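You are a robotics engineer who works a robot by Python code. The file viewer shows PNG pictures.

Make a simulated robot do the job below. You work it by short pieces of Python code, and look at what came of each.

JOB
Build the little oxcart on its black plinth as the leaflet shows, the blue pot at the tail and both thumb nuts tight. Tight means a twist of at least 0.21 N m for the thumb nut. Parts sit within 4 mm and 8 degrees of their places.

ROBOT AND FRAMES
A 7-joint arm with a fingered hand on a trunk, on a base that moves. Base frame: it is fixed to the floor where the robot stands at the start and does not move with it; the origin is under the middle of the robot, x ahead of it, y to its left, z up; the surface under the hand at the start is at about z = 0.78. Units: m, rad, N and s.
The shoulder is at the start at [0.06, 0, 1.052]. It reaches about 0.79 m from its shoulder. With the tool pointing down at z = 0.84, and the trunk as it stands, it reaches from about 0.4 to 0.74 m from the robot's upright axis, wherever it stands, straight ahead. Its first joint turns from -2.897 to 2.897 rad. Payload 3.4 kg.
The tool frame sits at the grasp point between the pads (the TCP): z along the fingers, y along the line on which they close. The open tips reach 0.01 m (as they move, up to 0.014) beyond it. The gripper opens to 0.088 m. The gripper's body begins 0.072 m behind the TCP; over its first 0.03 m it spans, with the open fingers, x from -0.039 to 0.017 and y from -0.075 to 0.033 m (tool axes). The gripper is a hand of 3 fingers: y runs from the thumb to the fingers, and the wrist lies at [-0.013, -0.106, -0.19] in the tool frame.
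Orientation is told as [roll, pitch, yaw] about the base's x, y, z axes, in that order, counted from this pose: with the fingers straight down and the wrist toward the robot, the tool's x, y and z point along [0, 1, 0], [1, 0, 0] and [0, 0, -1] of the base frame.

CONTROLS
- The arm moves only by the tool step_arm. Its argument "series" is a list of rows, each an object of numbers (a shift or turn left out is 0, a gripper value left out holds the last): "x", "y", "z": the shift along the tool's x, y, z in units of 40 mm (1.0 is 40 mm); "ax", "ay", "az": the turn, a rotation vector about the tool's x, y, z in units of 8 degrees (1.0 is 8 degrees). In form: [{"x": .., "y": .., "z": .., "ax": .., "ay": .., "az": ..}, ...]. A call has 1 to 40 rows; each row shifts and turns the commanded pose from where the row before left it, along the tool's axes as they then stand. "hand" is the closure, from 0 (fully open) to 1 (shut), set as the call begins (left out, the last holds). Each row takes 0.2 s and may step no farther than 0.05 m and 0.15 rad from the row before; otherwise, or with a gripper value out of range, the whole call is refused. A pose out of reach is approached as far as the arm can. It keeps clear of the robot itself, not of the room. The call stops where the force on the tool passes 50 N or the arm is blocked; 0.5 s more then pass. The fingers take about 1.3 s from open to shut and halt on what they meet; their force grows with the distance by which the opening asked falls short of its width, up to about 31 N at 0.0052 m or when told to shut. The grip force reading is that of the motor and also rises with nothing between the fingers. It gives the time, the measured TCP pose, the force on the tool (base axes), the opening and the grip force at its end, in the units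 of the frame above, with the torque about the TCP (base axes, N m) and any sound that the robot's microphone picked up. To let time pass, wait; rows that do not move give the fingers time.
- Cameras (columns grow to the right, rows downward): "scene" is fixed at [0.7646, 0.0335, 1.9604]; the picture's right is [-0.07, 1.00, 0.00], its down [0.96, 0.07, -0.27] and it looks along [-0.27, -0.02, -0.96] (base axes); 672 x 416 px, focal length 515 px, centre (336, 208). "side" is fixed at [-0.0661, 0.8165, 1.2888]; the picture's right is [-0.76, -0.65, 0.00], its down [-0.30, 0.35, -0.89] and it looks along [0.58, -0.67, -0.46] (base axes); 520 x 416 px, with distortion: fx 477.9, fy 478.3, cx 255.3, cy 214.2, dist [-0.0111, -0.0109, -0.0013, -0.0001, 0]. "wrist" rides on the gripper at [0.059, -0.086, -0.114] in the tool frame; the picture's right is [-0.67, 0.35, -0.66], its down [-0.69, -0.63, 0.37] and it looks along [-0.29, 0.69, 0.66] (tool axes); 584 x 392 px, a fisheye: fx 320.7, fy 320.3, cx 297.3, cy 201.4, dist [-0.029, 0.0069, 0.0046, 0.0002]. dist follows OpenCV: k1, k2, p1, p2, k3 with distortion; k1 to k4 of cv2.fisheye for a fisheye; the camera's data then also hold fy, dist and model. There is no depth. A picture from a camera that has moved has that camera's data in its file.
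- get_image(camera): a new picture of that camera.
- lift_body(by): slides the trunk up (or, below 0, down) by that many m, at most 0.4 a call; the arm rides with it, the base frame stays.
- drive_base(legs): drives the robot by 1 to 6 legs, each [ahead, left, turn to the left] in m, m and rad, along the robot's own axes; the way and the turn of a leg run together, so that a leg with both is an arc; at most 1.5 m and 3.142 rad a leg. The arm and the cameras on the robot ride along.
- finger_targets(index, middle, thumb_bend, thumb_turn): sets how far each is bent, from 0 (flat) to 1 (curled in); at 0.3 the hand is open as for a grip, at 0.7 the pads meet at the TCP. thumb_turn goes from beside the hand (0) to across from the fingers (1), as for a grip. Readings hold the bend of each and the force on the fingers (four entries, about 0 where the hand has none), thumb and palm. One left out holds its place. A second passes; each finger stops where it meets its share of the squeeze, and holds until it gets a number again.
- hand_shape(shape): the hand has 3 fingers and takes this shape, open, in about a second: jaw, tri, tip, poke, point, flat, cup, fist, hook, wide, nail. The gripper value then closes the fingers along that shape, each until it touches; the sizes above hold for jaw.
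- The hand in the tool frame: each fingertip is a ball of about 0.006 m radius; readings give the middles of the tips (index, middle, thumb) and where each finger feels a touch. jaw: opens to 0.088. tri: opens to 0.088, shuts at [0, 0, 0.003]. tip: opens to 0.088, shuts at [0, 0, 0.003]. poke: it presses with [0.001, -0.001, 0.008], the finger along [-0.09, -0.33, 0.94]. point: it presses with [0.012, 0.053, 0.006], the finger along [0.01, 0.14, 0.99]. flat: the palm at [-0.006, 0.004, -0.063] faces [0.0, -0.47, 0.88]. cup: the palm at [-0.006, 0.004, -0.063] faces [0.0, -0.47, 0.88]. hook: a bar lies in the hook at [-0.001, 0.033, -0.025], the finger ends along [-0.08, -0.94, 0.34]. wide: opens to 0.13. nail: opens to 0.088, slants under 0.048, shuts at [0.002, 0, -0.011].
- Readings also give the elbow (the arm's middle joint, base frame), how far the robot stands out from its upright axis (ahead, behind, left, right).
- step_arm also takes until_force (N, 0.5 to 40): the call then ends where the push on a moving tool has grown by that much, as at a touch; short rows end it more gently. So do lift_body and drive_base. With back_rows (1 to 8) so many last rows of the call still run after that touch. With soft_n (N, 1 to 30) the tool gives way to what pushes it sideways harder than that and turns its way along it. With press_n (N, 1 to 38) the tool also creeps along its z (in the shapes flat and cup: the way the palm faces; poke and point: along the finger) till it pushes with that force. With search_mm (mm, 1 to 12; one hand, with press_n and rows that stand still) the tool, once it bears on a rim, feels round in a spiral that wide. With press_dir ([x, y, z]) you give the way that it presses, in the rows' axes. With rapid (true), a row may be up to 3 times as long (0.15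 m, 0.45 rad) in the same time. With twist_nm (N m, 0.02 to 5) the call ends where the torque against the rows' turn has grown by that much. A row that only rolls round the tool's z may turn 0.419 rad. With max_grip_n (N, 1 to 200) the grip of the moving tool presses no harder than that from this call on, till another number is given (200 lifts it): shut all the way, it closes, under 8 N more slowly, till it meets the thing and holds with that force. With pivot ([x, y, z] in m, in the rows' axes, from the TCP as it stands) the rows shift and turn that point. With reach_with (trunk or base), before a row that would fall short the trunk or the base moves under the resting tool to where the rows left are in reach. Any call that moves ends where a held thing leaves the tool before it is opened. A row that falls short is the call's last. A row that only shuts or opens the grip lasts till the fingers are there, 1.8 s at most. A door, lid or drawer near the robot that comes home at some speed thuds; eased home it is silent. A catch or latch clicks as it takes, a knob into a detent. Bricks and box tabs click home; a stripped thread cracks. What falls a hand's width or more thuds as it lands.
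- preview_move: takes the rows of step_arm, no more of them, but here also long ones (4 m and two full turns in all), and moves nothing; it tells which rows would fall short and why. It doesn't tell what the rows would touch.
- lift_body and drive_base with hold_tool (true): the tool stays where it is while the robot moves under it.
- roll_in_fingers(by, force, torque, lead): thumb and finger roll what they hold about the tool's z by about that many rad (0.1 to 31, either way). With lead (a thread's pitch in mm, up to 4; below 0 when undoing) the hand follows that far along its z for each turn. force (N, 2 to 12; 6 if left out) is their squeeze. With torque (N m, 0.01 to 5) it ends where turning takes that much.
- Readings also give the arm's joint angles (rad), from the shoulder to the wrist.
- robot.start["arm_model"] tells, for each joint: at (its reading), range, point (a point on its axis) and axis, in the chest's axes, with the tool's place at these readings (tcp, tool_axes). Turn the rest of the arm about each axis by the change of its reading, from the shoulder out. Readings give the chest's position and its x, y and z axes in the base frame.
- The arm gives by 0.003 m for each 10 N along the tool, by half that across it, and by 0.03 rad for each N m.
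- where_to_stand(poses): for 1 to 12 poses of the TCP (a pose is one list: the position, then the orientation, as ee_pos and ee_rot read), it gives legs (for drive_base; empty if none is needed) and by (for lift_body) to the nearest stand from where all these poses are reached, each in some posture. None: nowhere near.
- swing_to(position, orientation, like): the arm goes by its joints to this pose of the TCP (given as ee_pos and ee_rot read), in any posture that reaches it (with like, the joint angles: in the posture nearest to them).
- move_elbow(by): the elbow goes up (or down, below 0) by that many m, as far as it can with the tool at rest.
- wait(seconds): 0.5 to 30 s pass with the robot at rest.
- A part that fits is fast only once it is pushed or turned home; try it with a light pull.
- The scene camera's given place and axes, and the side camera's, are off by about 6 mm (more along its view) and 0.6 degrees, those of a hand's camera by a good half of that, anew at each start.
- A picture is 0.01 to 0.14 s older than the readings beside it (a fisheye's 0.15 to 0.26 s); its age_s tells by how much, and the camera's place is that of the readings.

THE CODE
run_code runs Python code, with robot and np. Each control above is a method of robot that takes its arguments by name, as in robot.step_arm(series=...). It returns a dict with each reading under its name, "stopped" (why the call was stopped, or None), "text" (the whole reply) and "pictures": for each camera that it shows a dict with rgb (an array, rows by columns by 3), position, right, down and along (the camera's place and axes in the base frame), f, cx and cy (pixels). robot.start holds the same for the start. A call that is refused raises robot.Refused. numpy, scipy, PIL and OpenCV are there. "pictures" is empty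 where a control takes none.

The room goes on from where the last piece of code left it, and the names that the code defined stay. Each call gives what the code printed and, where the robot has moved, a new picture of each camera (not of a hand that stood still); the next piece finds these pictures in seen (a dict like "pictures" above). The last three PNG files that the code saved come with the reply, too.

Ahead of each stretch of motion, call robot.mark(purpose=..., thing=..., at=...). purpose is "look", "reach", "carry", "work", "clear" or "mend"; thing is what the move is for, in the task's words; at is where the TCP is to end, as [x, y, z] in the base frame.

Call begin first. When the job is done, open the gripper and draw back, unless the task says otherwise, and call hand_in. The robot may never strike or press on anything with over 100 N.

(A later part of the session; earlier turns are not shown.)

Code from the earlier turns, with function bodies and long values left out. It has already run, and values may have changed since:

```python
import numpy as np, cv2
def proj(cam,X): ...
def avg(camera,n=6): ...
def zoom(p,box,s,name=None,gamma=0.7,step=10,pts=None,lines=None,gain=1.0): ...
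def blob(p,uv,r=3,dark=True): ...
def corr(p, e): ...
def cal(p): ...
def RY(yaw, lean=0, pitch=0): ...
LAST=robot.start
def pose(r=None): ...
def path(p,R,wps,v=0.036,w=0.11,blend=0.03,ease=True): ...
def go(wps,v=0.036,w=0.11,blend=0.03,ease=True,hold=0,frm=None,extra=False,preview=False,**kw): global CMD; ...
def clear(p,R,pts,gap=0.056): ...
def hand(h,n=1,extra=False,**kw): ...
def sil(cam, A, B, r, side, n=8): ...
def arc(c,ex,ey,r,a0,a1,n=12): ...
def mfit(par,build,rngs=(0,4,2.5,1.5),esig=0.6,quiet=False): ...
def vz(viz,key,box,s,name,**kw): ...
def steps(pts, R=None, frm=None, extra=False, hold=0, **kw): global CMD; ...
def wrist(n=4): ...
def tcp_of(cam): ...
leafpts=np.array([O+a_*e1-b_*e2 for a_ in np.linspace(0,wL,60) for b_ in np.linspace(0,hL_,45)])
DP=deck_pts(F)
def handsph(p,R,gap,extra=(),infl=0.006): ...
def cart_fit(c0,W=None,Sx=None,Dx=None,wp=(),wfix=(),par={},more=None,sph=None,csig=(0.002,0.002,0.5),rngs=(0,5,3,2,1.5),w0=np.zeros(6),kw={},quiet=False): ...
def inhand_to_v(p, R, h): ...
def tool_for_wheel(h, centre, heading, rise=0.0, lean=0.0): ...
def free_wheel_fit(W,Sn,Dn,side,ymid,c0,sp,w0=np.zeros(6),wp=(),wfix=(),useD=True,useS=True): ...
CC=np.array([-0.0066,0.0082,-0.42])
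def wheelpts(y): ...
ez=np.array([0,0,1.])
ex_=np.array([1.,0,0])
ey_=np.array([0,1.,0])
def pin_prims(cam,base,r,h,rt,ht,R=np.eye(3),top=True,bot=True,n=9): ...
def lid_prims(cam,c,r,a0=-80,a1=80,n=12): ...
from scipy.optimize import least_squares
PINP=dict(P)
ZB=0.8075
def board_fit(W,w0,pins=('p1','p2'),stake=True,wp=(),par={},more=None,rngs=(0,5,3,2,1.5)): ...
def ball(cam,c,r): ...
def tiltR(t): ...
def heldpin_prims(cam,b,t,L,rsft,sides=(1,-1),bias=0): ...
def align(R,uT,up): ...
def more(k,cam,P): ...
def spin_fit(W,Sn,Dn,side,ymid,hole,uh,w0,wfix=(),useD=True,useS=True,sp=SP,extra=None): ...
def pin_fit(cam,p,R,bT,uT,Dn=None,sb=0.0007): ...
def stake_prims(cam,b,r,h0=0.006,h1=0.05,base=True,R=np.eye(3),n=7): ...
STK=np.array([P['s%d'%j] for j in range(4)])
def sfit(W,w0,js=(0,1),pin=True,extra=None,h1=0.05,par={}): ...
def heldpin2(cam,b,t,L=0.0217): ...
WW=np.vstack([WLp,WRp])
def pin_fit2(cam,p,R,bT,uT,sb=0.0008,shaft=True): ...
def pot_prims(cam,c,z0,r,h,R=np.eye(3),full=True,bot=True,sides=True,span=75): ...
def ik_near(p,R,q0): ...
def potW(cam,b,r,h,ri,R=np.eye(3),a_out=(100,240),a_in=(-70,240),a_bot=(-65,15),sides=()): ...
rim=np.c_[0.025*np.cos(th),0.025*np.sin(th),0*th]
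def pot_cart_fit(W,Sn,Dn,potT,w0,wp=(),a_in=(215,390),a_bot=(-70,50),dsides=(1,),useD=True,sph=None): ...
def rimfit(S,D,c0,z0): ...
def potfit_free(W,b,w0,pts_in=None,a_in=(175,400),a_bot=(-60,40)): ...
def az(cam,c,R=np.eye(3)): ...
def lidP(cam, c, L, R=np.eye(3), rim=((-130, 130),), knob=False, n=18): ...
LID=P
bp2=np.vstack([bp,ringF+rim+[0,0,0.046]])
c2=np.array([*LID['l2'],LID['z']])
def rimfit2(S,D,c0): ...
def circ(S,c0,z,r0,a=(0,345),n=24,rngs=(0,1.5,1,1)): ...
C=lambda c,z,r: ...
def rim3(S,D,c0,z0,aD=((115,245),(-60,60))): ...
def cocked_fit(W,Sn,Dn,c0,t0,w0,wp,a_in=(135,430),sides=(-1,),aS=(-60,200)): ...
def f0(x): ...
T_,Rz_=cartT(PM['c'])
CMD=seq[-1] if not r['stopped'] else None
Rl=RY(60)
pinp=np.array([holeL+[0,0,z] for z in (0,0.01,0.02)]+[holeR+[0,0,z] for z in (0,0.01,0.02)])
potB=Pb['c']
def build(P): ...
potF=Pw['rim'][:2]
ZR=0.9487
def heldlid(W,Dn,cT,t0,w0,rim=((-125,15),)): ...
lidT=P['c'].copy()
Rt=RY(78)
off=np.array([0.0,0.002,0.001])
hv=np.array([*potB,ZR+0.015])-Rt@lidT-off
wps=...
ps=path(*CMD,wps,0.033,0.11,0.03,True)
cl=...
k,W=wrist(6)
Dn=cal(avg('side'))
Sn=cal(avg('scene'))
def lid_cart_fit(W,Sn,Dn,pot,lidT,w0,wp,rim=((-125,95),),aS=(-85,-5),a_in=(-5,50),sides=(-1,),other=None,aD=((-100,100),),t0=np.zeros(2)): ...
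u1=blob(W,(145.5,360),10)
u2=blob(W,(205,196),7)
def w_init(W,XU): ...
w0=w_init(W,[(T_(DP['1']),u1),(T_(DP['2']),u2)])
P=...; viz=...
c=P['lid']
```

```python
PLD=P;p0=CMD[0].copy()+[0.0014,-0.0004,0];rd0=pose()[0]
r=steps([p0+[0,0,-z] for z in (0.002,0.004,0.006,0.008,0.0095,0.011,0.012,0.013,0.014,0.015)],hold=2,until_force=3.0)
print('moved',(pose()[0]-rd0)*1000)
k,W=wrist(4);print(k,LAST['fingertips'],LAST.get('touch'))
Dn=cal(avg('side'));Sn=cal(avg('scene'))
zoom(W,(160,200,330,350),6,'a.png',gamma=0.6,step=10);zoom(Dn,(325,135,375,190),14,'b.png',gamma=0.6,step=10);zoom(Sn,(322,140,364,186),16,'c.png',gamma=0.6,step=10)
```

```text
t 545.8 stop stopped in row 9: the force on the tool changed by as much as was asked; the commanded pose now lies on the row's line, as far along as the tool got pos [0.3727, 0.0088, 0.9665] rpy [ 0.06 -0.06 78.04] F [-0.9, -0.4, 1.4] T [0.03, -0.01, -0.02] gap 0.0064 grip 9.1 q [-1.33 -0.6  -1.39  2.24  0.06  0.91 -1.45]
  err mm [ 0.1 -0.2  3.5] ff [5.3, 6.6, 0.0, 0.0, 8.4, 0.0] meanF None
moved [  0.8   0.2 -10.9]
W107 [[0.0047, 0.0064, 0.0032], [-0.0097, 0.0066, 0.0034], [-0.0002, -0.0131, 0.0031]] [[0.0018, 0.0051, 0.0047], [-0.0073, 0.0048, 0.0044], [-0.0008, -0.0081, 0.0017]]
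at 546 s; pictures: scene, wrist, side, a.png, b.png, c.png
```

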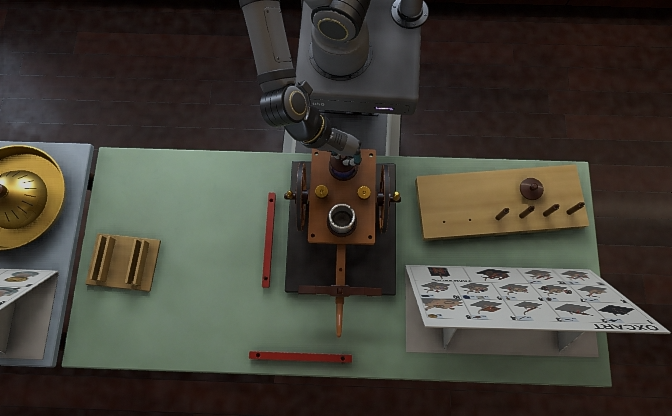

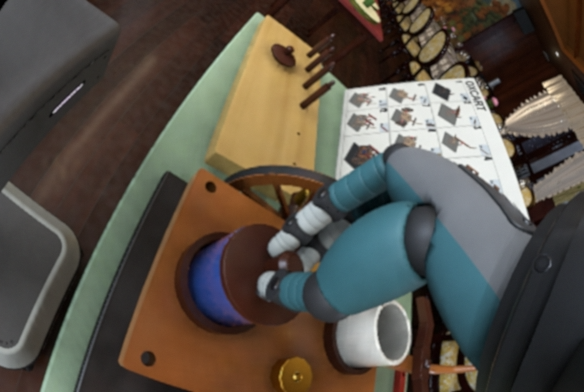

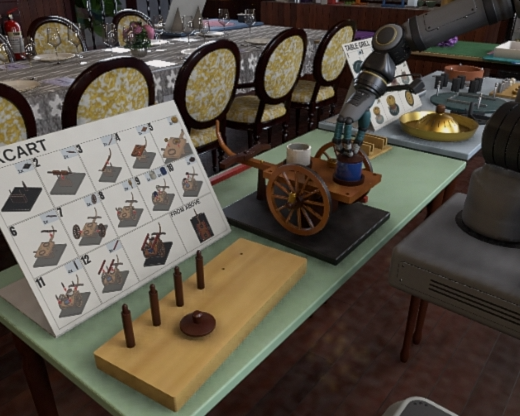

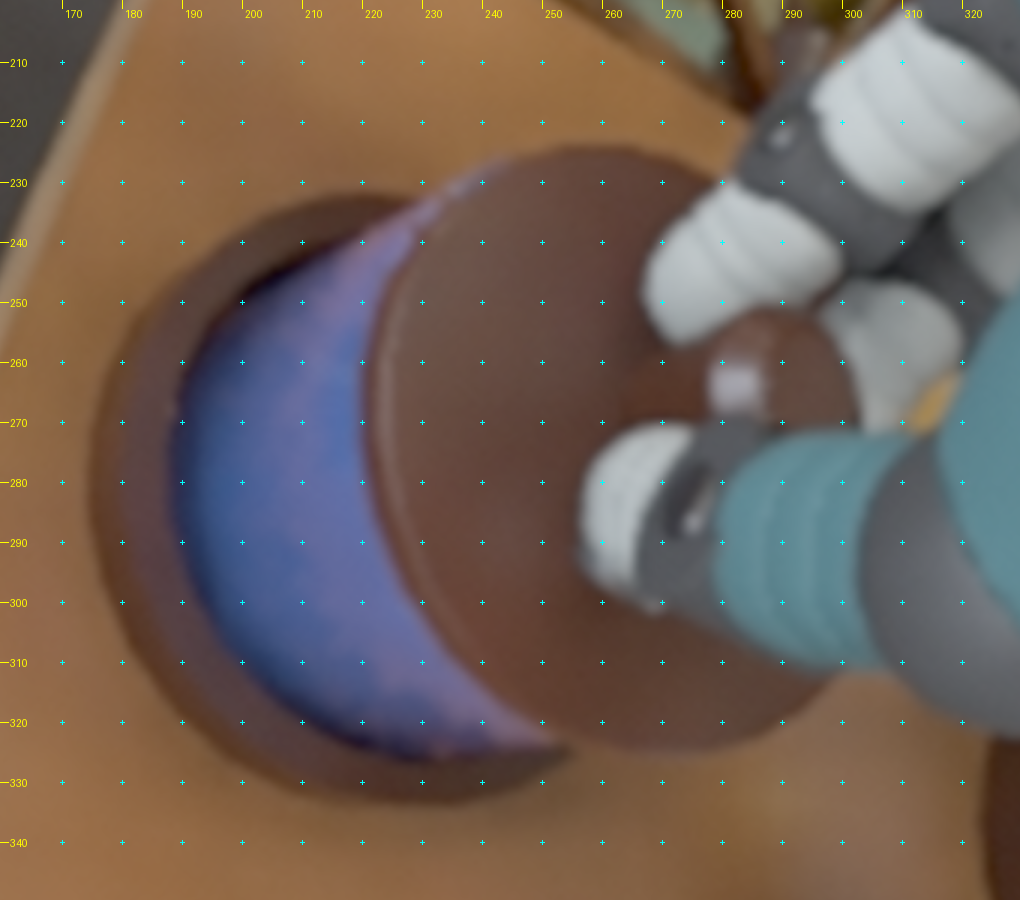

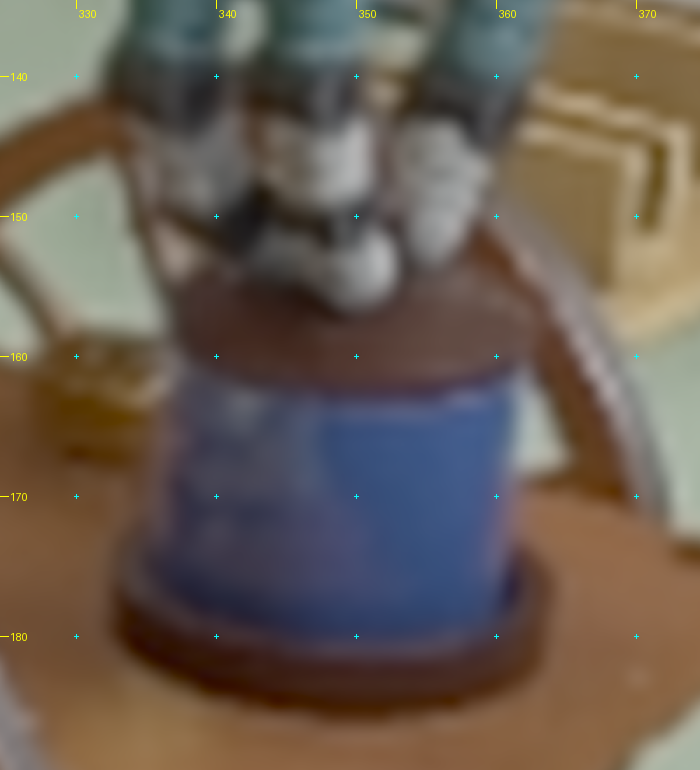

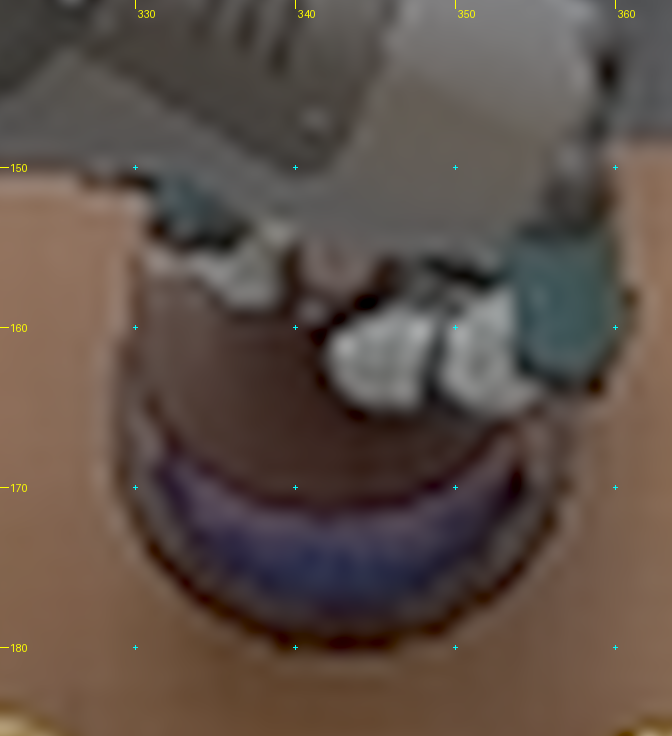

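```python
robot.mark(purpose='clear',thing='lid',at=[0.373,0.009,0.995])
r=hand(0.6,n=2)
p,R=pose()
Rl=RY(58);off=np.array([-0.0012,0.003,0.0005])
k2=np.array([*LID['l2'],0.8308]);tg=k2-Rl@np.array([-0.002,-0.002,0.003])-off;print(tg)
wps=[(p+[0,0,0.025],R),(np.array([0.37,0.10,1.0]),RY(74)),(np.array([0.362,0.38,0.93]),Rl),(tg+[0,0,0.055],Rl),(tg+[0,0,0.022],Rl)]
ps=path(p,R,wps,0.036,0.11,0.02,True)
stp=np.array([[*s,z] for s in STK for z in np.arange(0.81,0.885,0.01)])
cl=[clear(a,b,np.vstack([bp2,pinp,stp]),0.036)[0] for a,b in ps+[(tg,Rl)]];print(cl)
assert min(cl)>10
robot.mark(purpose='reach',thing='second lid',at=[float(v) for v in tg])
r=go(wps,frm=(p,R),hold=2,blend=0.02,v=0.036)
k,W=wrist(6);print(k,LAST['elbow'])
Dn=cal(avg('side'));Sn=cal(avg('scene',10))
zoom(W,(150,190,350,370),5,'a.png',step=10,gamma=0.6);zoom(Dn,(265,110,385,200),8,'b.png',gamma=0.6,step=10);zoom(Sn,(305,135,385,255),8,'c.png',gamma=0.6,step=10)
```

```text
t 547.4 stop None pos [0.3734, 0.0086, 0.9668] rpy [ 0.06  0.06 78.04] F [-1.0, 0.2, 0.3] T [-0.03, 0.0, -0.03] gap 0.0357 grip 0.0 q [-1.33 -0.6  -1.39  2.25  0.06  0.91 -1.45]
[0.3617 0.4472 0.8333]
[np.float64(20.9), np.float64(38.1), np.float64(37.9), np.float64(48.8), np.float64(49.3), np.float64(57.7), np.float64(80.5), np.float64(108.9), np.float64(113.3), np.float64(88.2), np.float64(70.7), np.float64(65.8), np.float64(46.2), np.float64(36.6), np.float64(23.1), np.float64(23.3), np.float64(23.3)]
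t 551.2 stop None pos [0.3616, 0.4476, 0.8555] rpy [-0.23  0.06 57.98] F [0.9, -0.4, 1.1] T [0.03, 0.01, -0.02] gap 0.0358 grip 0.1 q [-1.58  0.82 -0.76  1.66  1.35  0.42 -0.99]
  rows 18 err mm [-0.1  0.4  0.2] deg [-0.17 -0.16 -0.02]
W108 [0.1051, 0.1869, 1.2086]
at 551 s; pictures: scene, wrist, side, a.png, b.png, c.png
```

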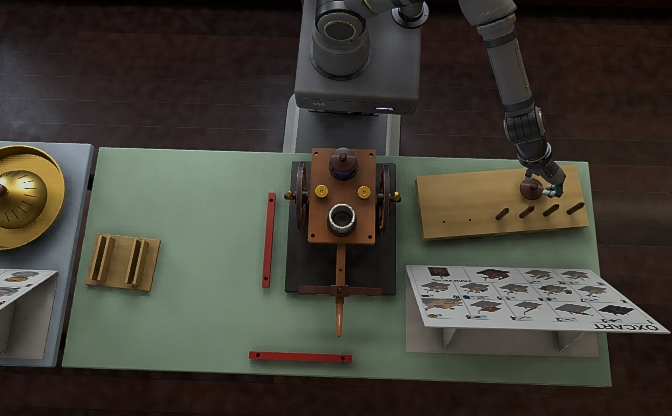

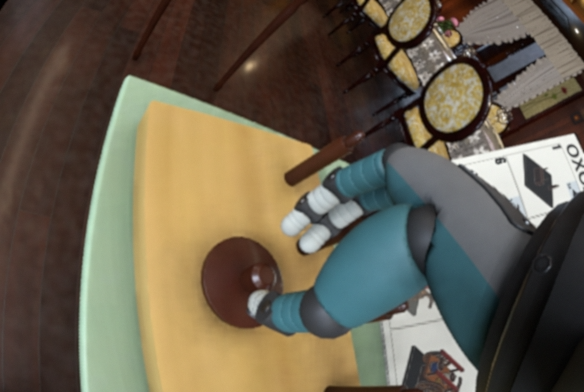

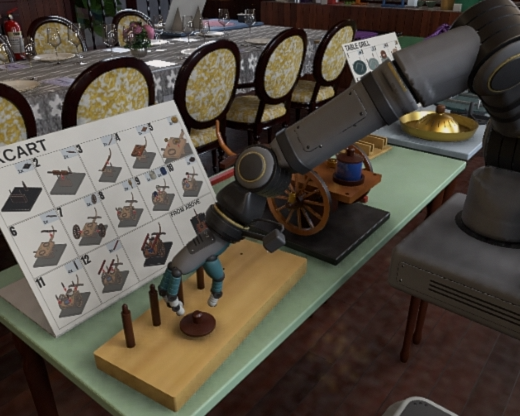

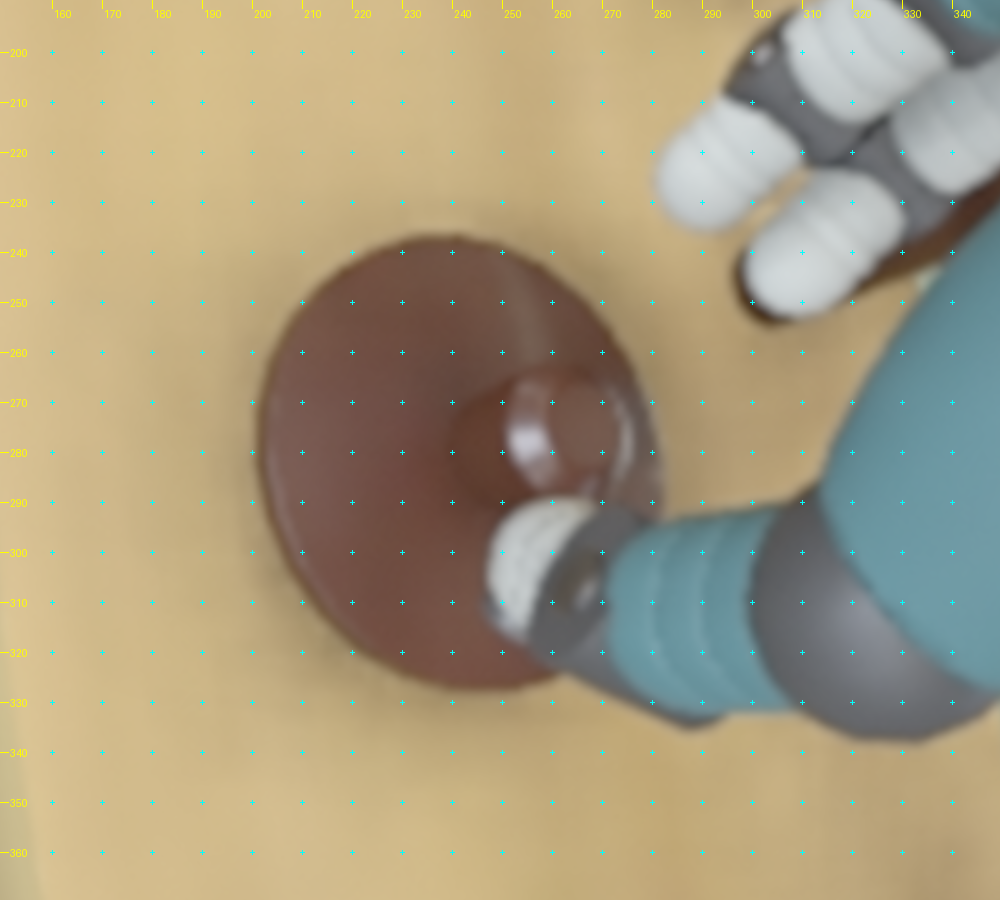

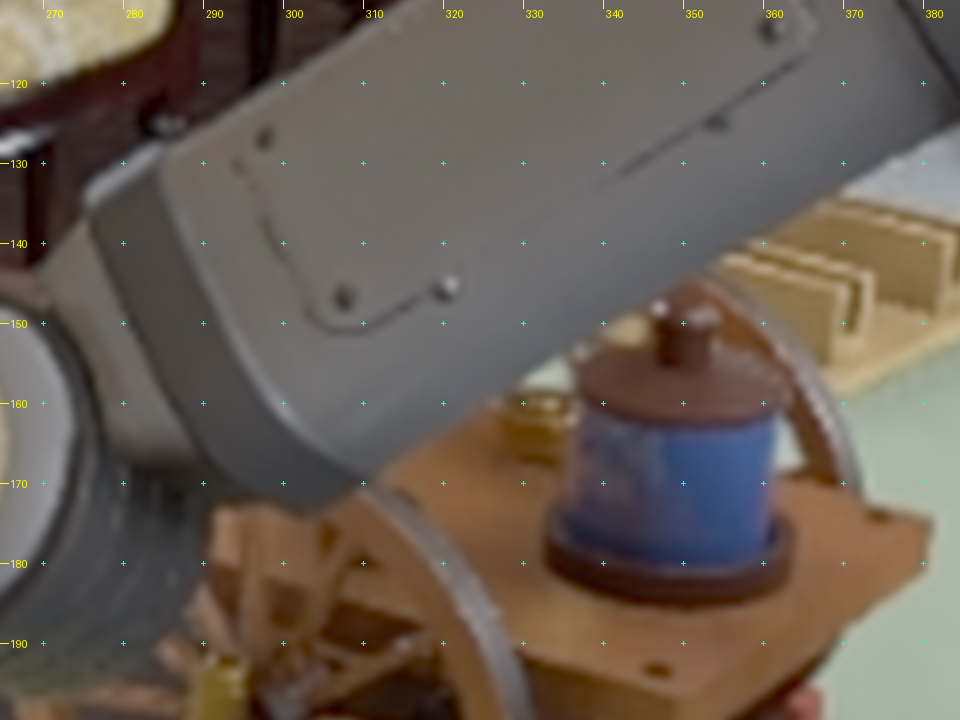

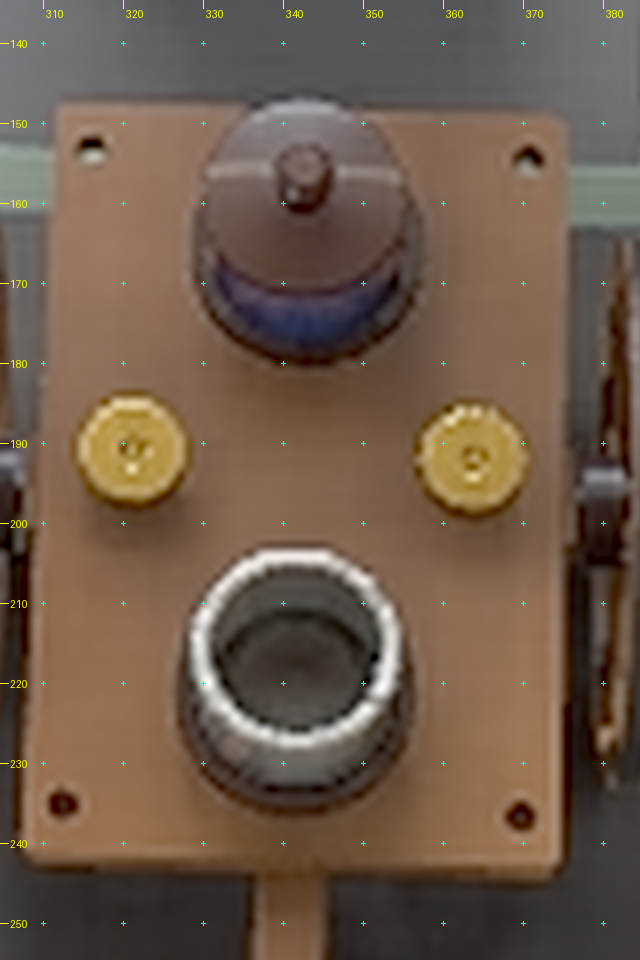

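```python
W108=W;S108=Sn;D108=Dn
w0=w_init(W,[(c2,(241.5,282)),(np.array([*STK[3],ZB]),(290,179))]);print(w0)
P,viz=sfit(W,w0,js=(3,),pin=False,h1=0.045,par=dict(d=(np.array([0.0,0.0,0.0004]),0.0004)),extra=lambda cam,P:lidP(cam,c2+P['d'],LID,rim=((-205,85),),knob=1,n=24))
vz(viz,'W',(170,110,380,340),4,'a.png');w108=P['w']
kt=P['R'].T@(k2+P['d']-P['p']);print('knob in tool',kt)
ft=P['p']+np.array(LAST['fingertips'])@P['R'].T
zoom(Dn,(160,280,240,345),11,'b.png',gamma=0.6,pts=proj(Dn,ft))
```

```text
[-0.0005 -0.003  -0.0001  0.001  -0.0006 -0.0005]
W [-0.05, 0.13, 0.09, 0.21, 0.4]
  w [-0.0007 -0.0032 -0.0014  0.0001 -0.0015  0.0006] +- [0.0005 0.0005 0.0006 0.0019 0.0019 0.0018]
  d [ 0.0004 -0.0002  0.0005] +- [0.0003 0.0003 0.0003]
tcp [0.3587 0.4505 0.8567] [-0.1701  0.0651 58.0662] vs cmd [-3.   3.3  1.4] vs read [-2.9  2.9  1.2]
knob in tool [-0.004  -0.0012  0.0254]
at 551 s; pictures: a.png, b.png
```

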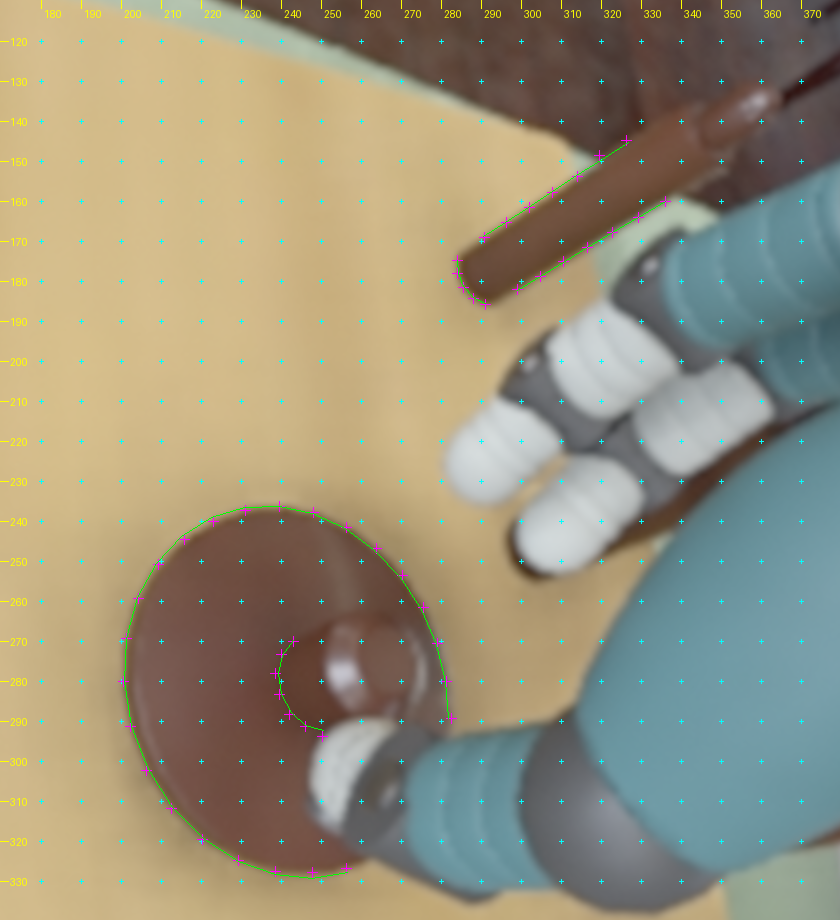

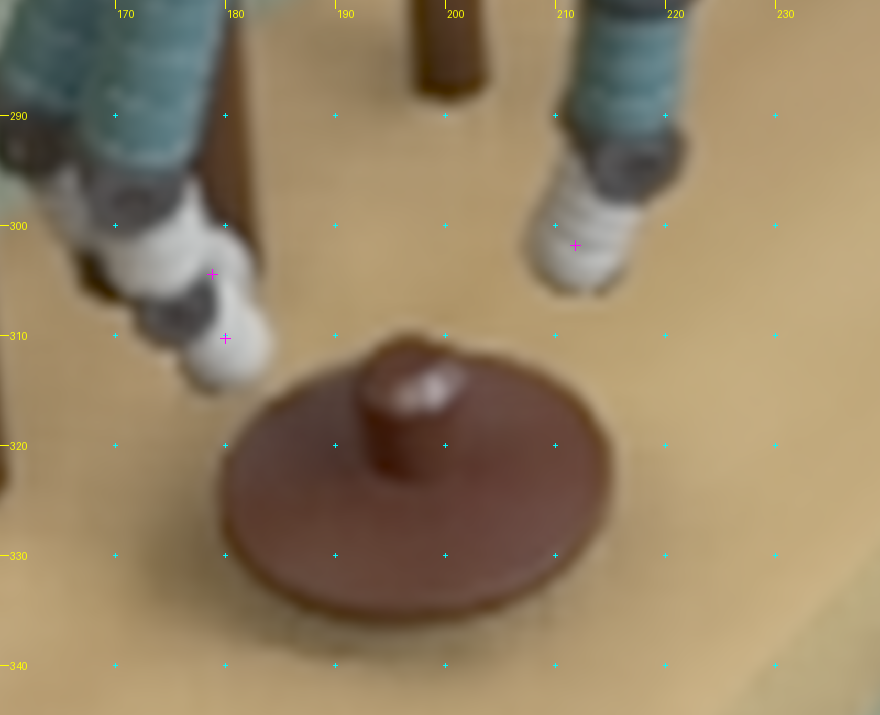

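```python
d=Rl@np.array([-0.002,0.0008,0.0220]);p0=CMD[0].copy();dl=P['d']
r=go([(p0+d*[1,1,0.45],Rl),(p0+d,Rl)],v=0.010,hold=2,until_force=3.5)
k,W=wrist(4);print(k,LAST['fingertips'])
P,viz=sfit(W,w108,js=(3,),pin=False,h1=0.045,extra=lambda cam,P:lidP(cam,c2+dl,LID,rim=((-125,30),),knob=1))
vz(viz,'W',(190,110,400,350),4,'a.png');w109=P['w'];PK=P
kt=P['R'].T@(k2+dl-P['p']);print('knob in tool',kt)
assert np.linalg.norm(kt[:2]-[-0.002,-0.002])<0.002 and 0.0005<kt[2]<0.005
r=hand(1.0,n=3,max_grip_n=10)
print(LAST['fingertips'],LAST.get('touch'),LAST['finger forces'])
assert 0.004<LAST['finger_gap']<0.018
robot.mark(purpose='carry',thing='second lid',at=[0.494,0.015,0.967])
p0=CMD[0].copy()
r=steps([p0+[0,0,z] for z in (0.004,0.014,0.028)],hold=2)
k,W=wrist(4);print(k,LAST['fingertips'],LAST.get('touch'))
Dn=cal(avg('side'))
def build(P):
    cam=corr(W,P['w']);pw,Rw_=tcp_of(cam);c=pw+Rw_@P['c'];Rp=tiltR(P['t'])
    return [('W',cam,lidP(cam,c,LID,Rp,rim=((-125,112),),n=26)+stake_prims(cam,[*STK[3],ZB],PINP['rs'],h1=0.04)),('D',Dn,lidP(Dn,c,LID,Rp,rim=((-100,100),)))]
P,viz=mfit(dict(w=(w109,0.002),c=(PK['R'].T@(c2+dl-PK['p']),0.001),t=(np.zeros(2),2.5)),build,rngs=(0,4,3,2,1.5))
vz(viz,'W',(190,180,360,350),5,'b.png');vz(viz,'D',(160,265,240,335),11,'c.png')
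```

```text
t 553.0 stop None pos [0.3624, 0.448, 0.8326] rpy [-0.23  0.06 57.98] F [-0.1, 0.6, 0.5] T [0.03, -0.02, 0.0] gap 0.0358 grip 0.0 q [-1.53  0.85 -0.69  1.65  1.42  0.38 -1.08]
  rows 6 err mm [-1.4  1.2 -0.7] deg [-0.17 -0.16 -0.02]
W109 [[0.0048, 0.0233, 0.0028], [-0.0096, 0.0227, 0.0034], [-0.0004, -0.0246, 0.0028]]
W [0.05, 0.02, -0.08, 0.1, 0.16]
  w [-0.0002 -0.0016 -0.     -0.0008 -0.0023  0.0011] +- [0.0004 0.0004 0.0005 0.0018 0.0018 0.0015]
tcp [0.362  0.4504 0.8339] [-0.0327  0.0732 58.0072] vs cmd [-1.8  3.6  0.6] vs read [-0.4  2.4  1.3]
knob in tool [-0.0012 -0.0029  0.0026]
t 555.2 stop None pos [0.3623, 0.4479, 0.8327] rpy [-0.23  0.06 57.98] F [0.3, 0.3, -1.1] T [-0.02, 0.0, 0.02] gap 0.0078 grip 7.5 q [-1.52  0.85 -0.69  1.65  1.42  0.38 -1.08]
[[0.0056, 0.0055, 0.0033], [-0.0091, 0.0065, 0.0032], [-0.0014, -0.0152, 0.0016]] [[0.0025, 0.0019, 0.0024], [-0.0059, 0.002, 0.0018], [-0.001, -0.011, 0.002]] [5.4, 2.2, 0.0, 0.0, 6.7, 0.0]
t 556.5 stop None pos [0.3628, 0.4476, 0.8612] rpy [-0.23  0.06 57.98] F [0.7, 0.2, -0.1] T [0.02, -0.01, 0.01] gap 0.007 grip 6.3 q [-1.59  0.82 -0.78  1.66  1.34  0.44 -0.98]
  err mm [-1.   0.8 -0.1] ff [6.1, 2.0, 0.1, 0.0, 7.0, 0.0] meanF [0.1, 0.04, 0.11]
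W110 [[0.0049, 0.005, 0.0038], [-0.0091, 0.0065, 0.0032], [0.0001, -0.0153, 0.0024]] [[0.0047, 0.0019, 0.0033], [-0.0064, 0.002, 0.0013], [-0.001, -0.0106, 0.0017]]
W [-0.03, -0.08, 0.03, 0.03]
D [-0.11]
  w [-0.0011 -0.0036 -0.0018 -0.0004 -0.0023  0.0011] +- [0.0004 0.0005 0.0005 0.0019 0.0018 0.0019]
  c [-0.0039 -0.0023  0.0182] +- [0.0002 0.0003 0.0004]
  t [-0.6627 -4.401 ] +- [0.652  0.9394]
at 556 s; pictures: scene, wrist, side, a.png, b.png, c.png
```

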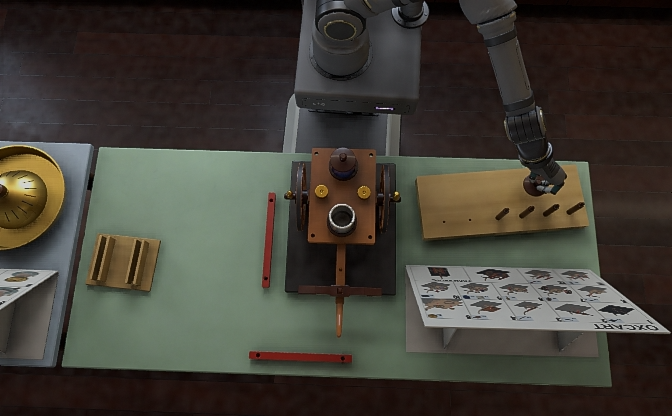

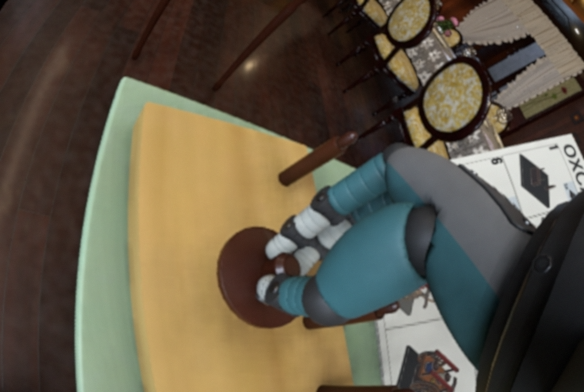

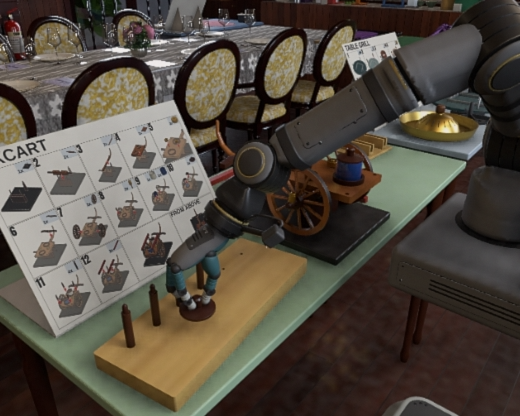

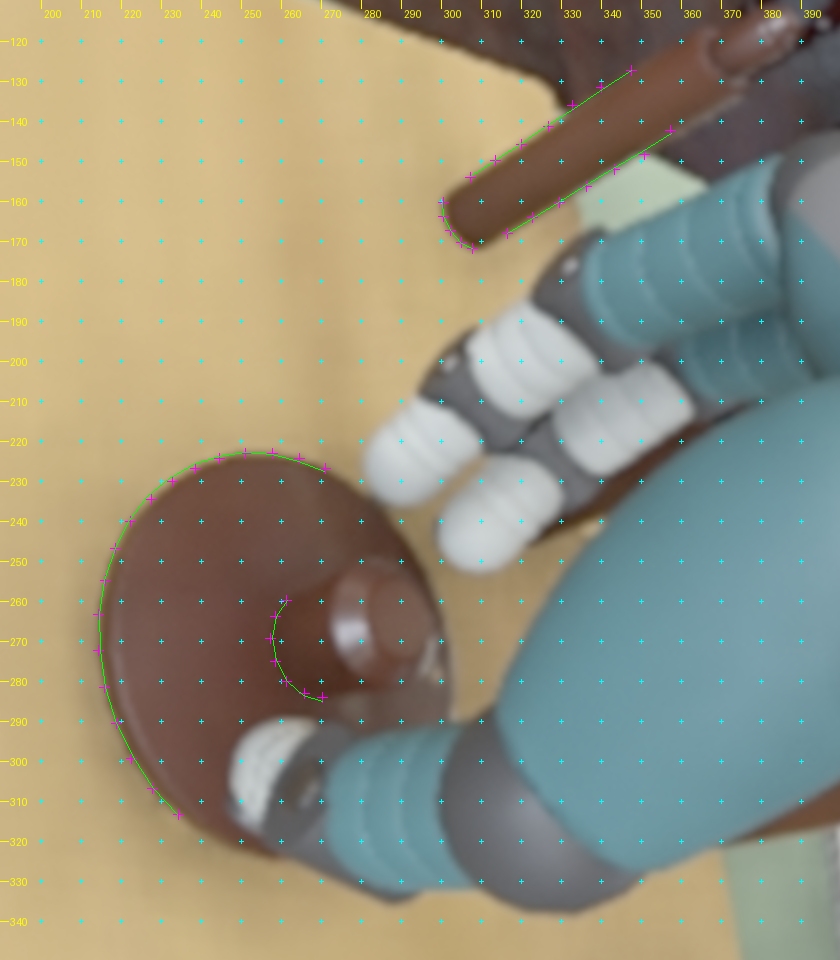

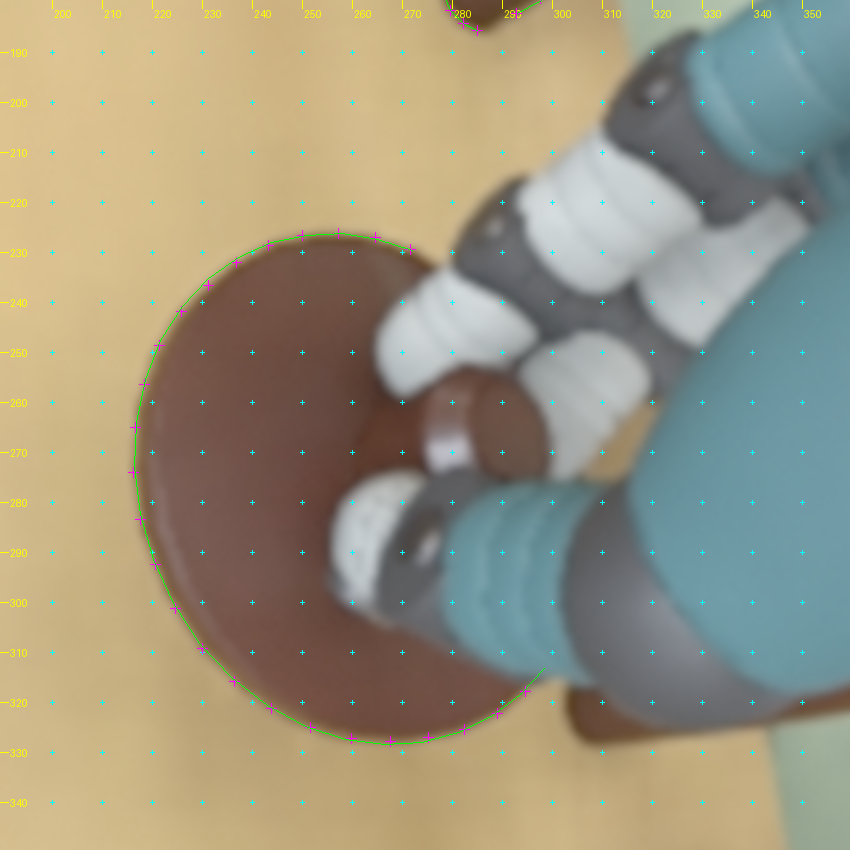

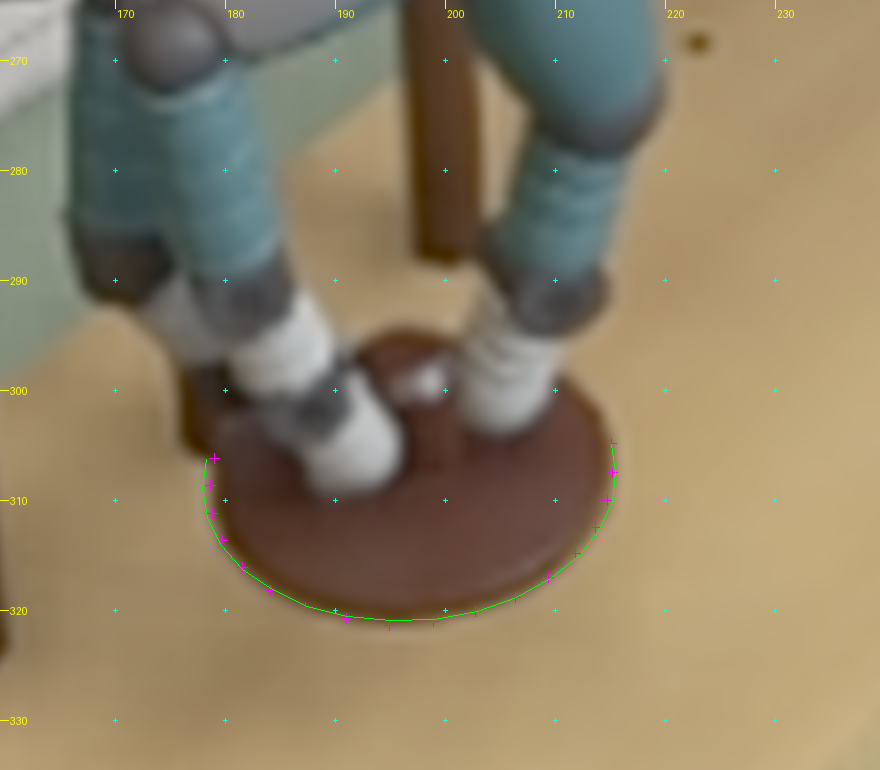

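```python
lidT=np.array([-0.0027,-0.0033,0.0168]);Rt=RY(25);off=np.array([0.0015,0.002,0.0])
hv=np.array([*potF,ZR+0.015])+[0.0005,0,0]-Rt@lidT-off;print(hv)
wps=[(np.array([0.362,0.43,0.93]),Rl),(np.array([0.44,0.19,1.007]),RY(38)),(np.array([hv[0]-0.004,hv[1]+0.015,1.005]),Rt),(hv,Rt)]
ps=path(*CMD,wps,0.036,0.11,0.03,True)
knobB=np.array([[*potB,z] for z in (0.96,0.972)])
cl=[round(np.linalg.norm(np.vstack([WW,pinp,stp,knobB])[:,None]-(p+R@(lidT+[0,0,0.008])+rim*1.1)[None],axis=2).min()*1000) for p,R in ps];print(cl,[clear(a,b,np.vstack([knobB,leafpts]),0.015)[0] for a,b in ps])
assert min(cl)>15
r=go(wps,v=0.036,hold=2)
k,W=wrist(6);print(k,LAST['fingertips'],LAST.get('touch'),LAST['elbow'])
Dn=cal(avg('side'));Sn=cal(avg('scene'))
zoom(W,(130,170,380,392),4,'a.png',gamma=0.6,step=10);zoom(Dn,(270,115,330,175),13,'b.png',gamma=0.6,step=10);zoom(Sn,(315,185,370,245),13,'c.png',gamma=0.6,step=10)
```

```text
[0.4948 0.0167 0.9805]
[36, 35, 41, 51, 53, 66, 87, 113, 100, 72, 48, 32, 31, 33, 48, 62, 60] [np.float64(177.0), np.float64(190.9), np.float64(203.3), np.float64(203.1), np.float64(200.5), np.float64(197.9), np.float64(195.3), np.float64(192.7), np.float64(190.2), np.float64(181.8), np.float64(161.6), np.float64(137.7), np.float64(117.7), np.float64(103.8), np.float64(97.7), np.float64(95.8), np.float64(93.7)]
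t 560.4 stop None pos [0.4931, 0.0181, 0.9808] rpy [ 0.06 -0.29 25.1 ] F [0.9, -0.3, 0.4] T [-0.03, -0.01, 0.0] gap 0.0059 grip 7.4 q [-1.9  -0.09 -1.93  2.11  0.48  0.47 -0.87]
  rows 19 err mm [-1.7  1.4  0.3] deg [ 0.17 -0.24  0.1 ]
W111 [[0.005, 0.0043, 0.0032], [-0.01, 0.006, 0.0026], [-0.0002, -0.0143, 0.0024]] [[0.0019, 0.0017, 0.0028], [-0.007, 0.0044, 0.0034], [-0.0012, -0.0103, 0.0023]] [0.1211, -0.0399, 1.3099]
at 560 s; pictures: scene, wrist, side, a.png, b.png, c.png
```

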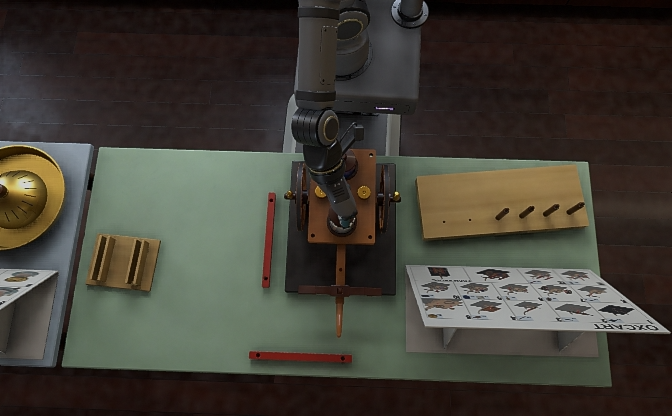

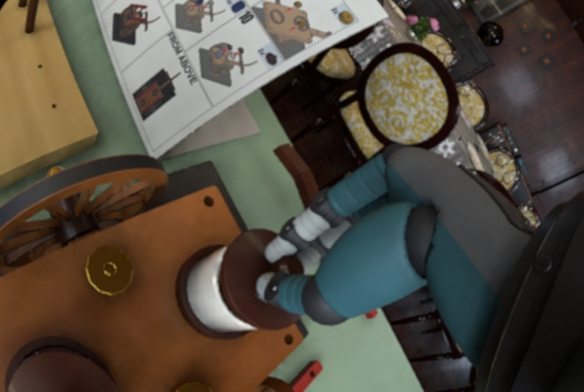

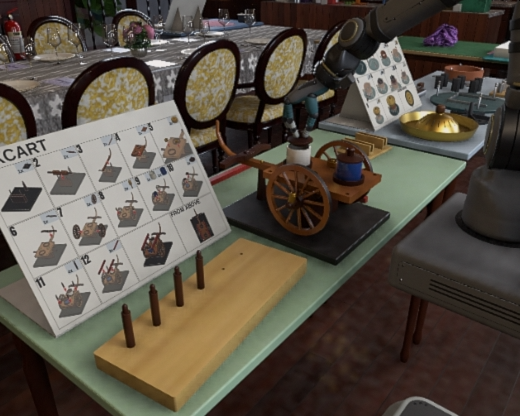

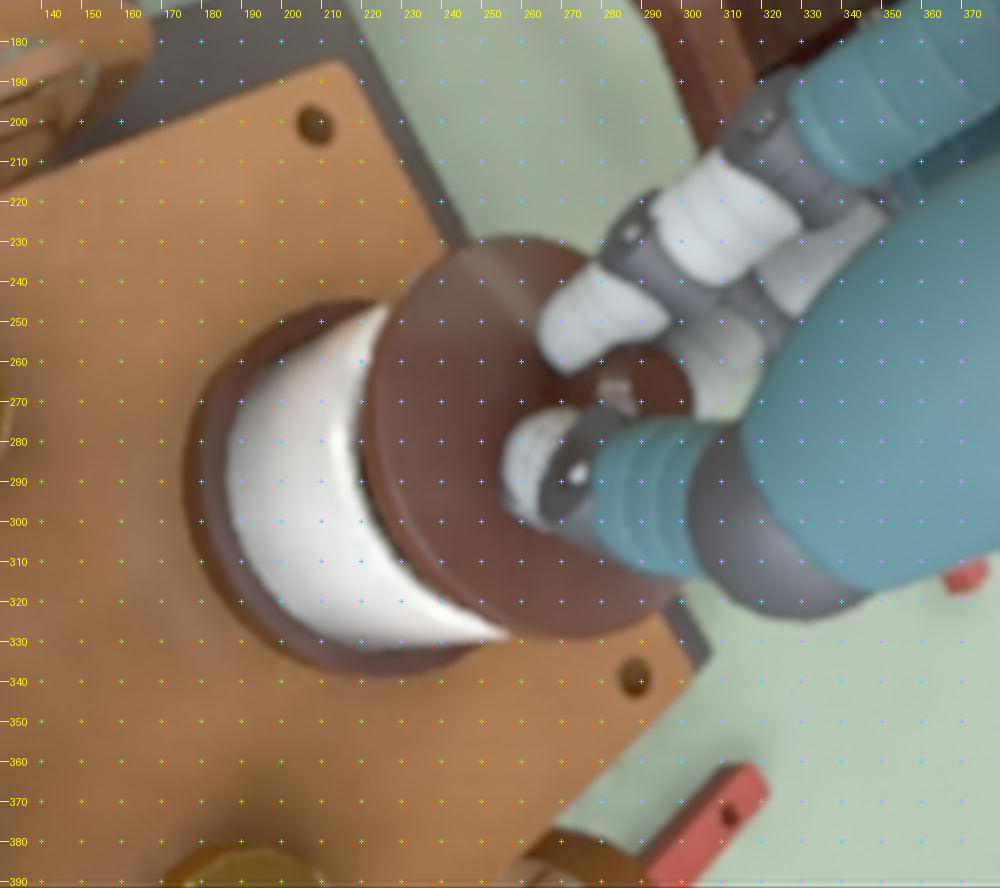

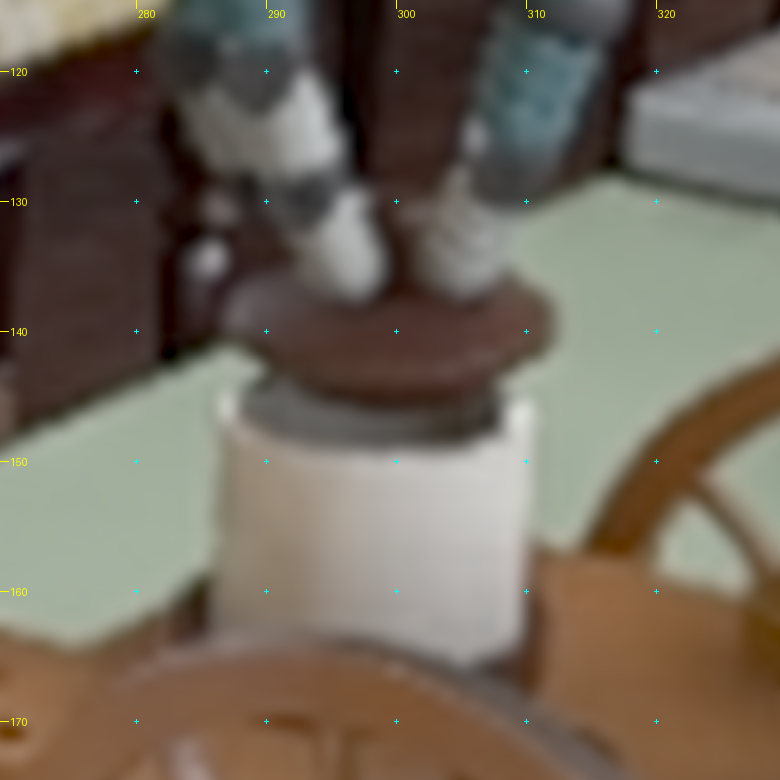

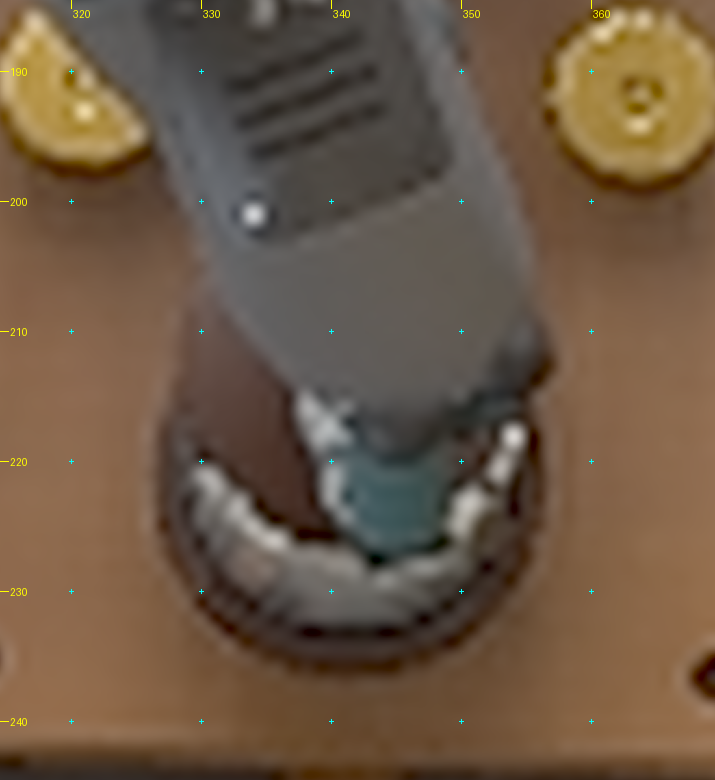

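```python
W111=W;S111=Sn;D111=Dn
u4=blob(W,(208.5,201),8);u3=blob(W,(288.3,339),7);print(u4,u3)
w0=w_init(W,[(T_(DP['4']),u4),(T_(DP['3']),u3)]);print(w0)
P,viz=lid_cart_fit(W,Sn,Dn,potF,lidT+[-0.001,0,0],w0,[(DP['4'],u4,0.5),(DP['3'],u3,0.5)],rim=((-125,-45),(80,112)),aS=(-110,-85),aD=((70,110),),a_in=(-5,45),sides=(1,-1),other=lambda cam,P:[])
vz(viz,'W',(60,160,380,392),3.3,'a.png');vz(viz,'D',(270,115,330,175),13,'b.png')
c=P['lid'];zoom(Sn,(315,190,365,240),16,'c.png',gamma=0.5,lines=[proj(Sn,C(c,c[2],0.027)),proj(Sn,C(P['pot'],ZR,0.0221))])
print(proj(Dn,np.array([c,[*P['pot'],ZR],[*P['pot'],c[2]]])))
```

```text
(np.float64(208.15), np.float64(201.22)) (np.float64(288.25), np.float64(339.32))
[-0.0008 -0.0037 -0.0016  0.0007 -0.0002  0.0003]
W [-0.04, -0.22, -0.32, -0.09, -0.17, 0.2, -0.42, [0.8, -0.5], [0.6, -0.2], -0.09, -0.04, 0.61, -0.07, -0.14]
S [-0.03, 0.05, 0.05, 0.15, -0.22, 0.01, -0.71, -0.58, -0.76, -0.08]
D [-0.09, -0.42, -0.33, 0.61, -0.31, 0.06, -0.08, 0.04, 0.16]
  c [-0.0067  0.0078 -0.2101] +- [0.0002 0.0001 0.09  ]
  lc [-0.0056 -0.0024  0.0173] +- [0.0001 0.0002 0.0002]
  t [-1.5131 -0.4068] +- [0.5983 0.8912]
  pot [0.4936 0.0152] +- [0.0003 0.0002]
  w [-0.0009 -0.0047 -0.0023 -0.0041 -0.002  -0.0006] +- [0.0004 0.0003 0.0003 0.0015 0.0016 0.0016]
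tcp [0.4933 0.0216 0.9822] [ 0.04  0.1  24.96] vs cmd [-1.4  5.   1.7] vs read [0.2 3.5 1.4]
lid [0.4935 0.0155 0.9649] to pot [  0.0778  -0.3348 -16.1833]
[[299.1956 138.9896]
 [298.9383 146.2063]
 [299.2586 138.9431]]
at 560 s; pictures: a.png, b.png, c.png
```

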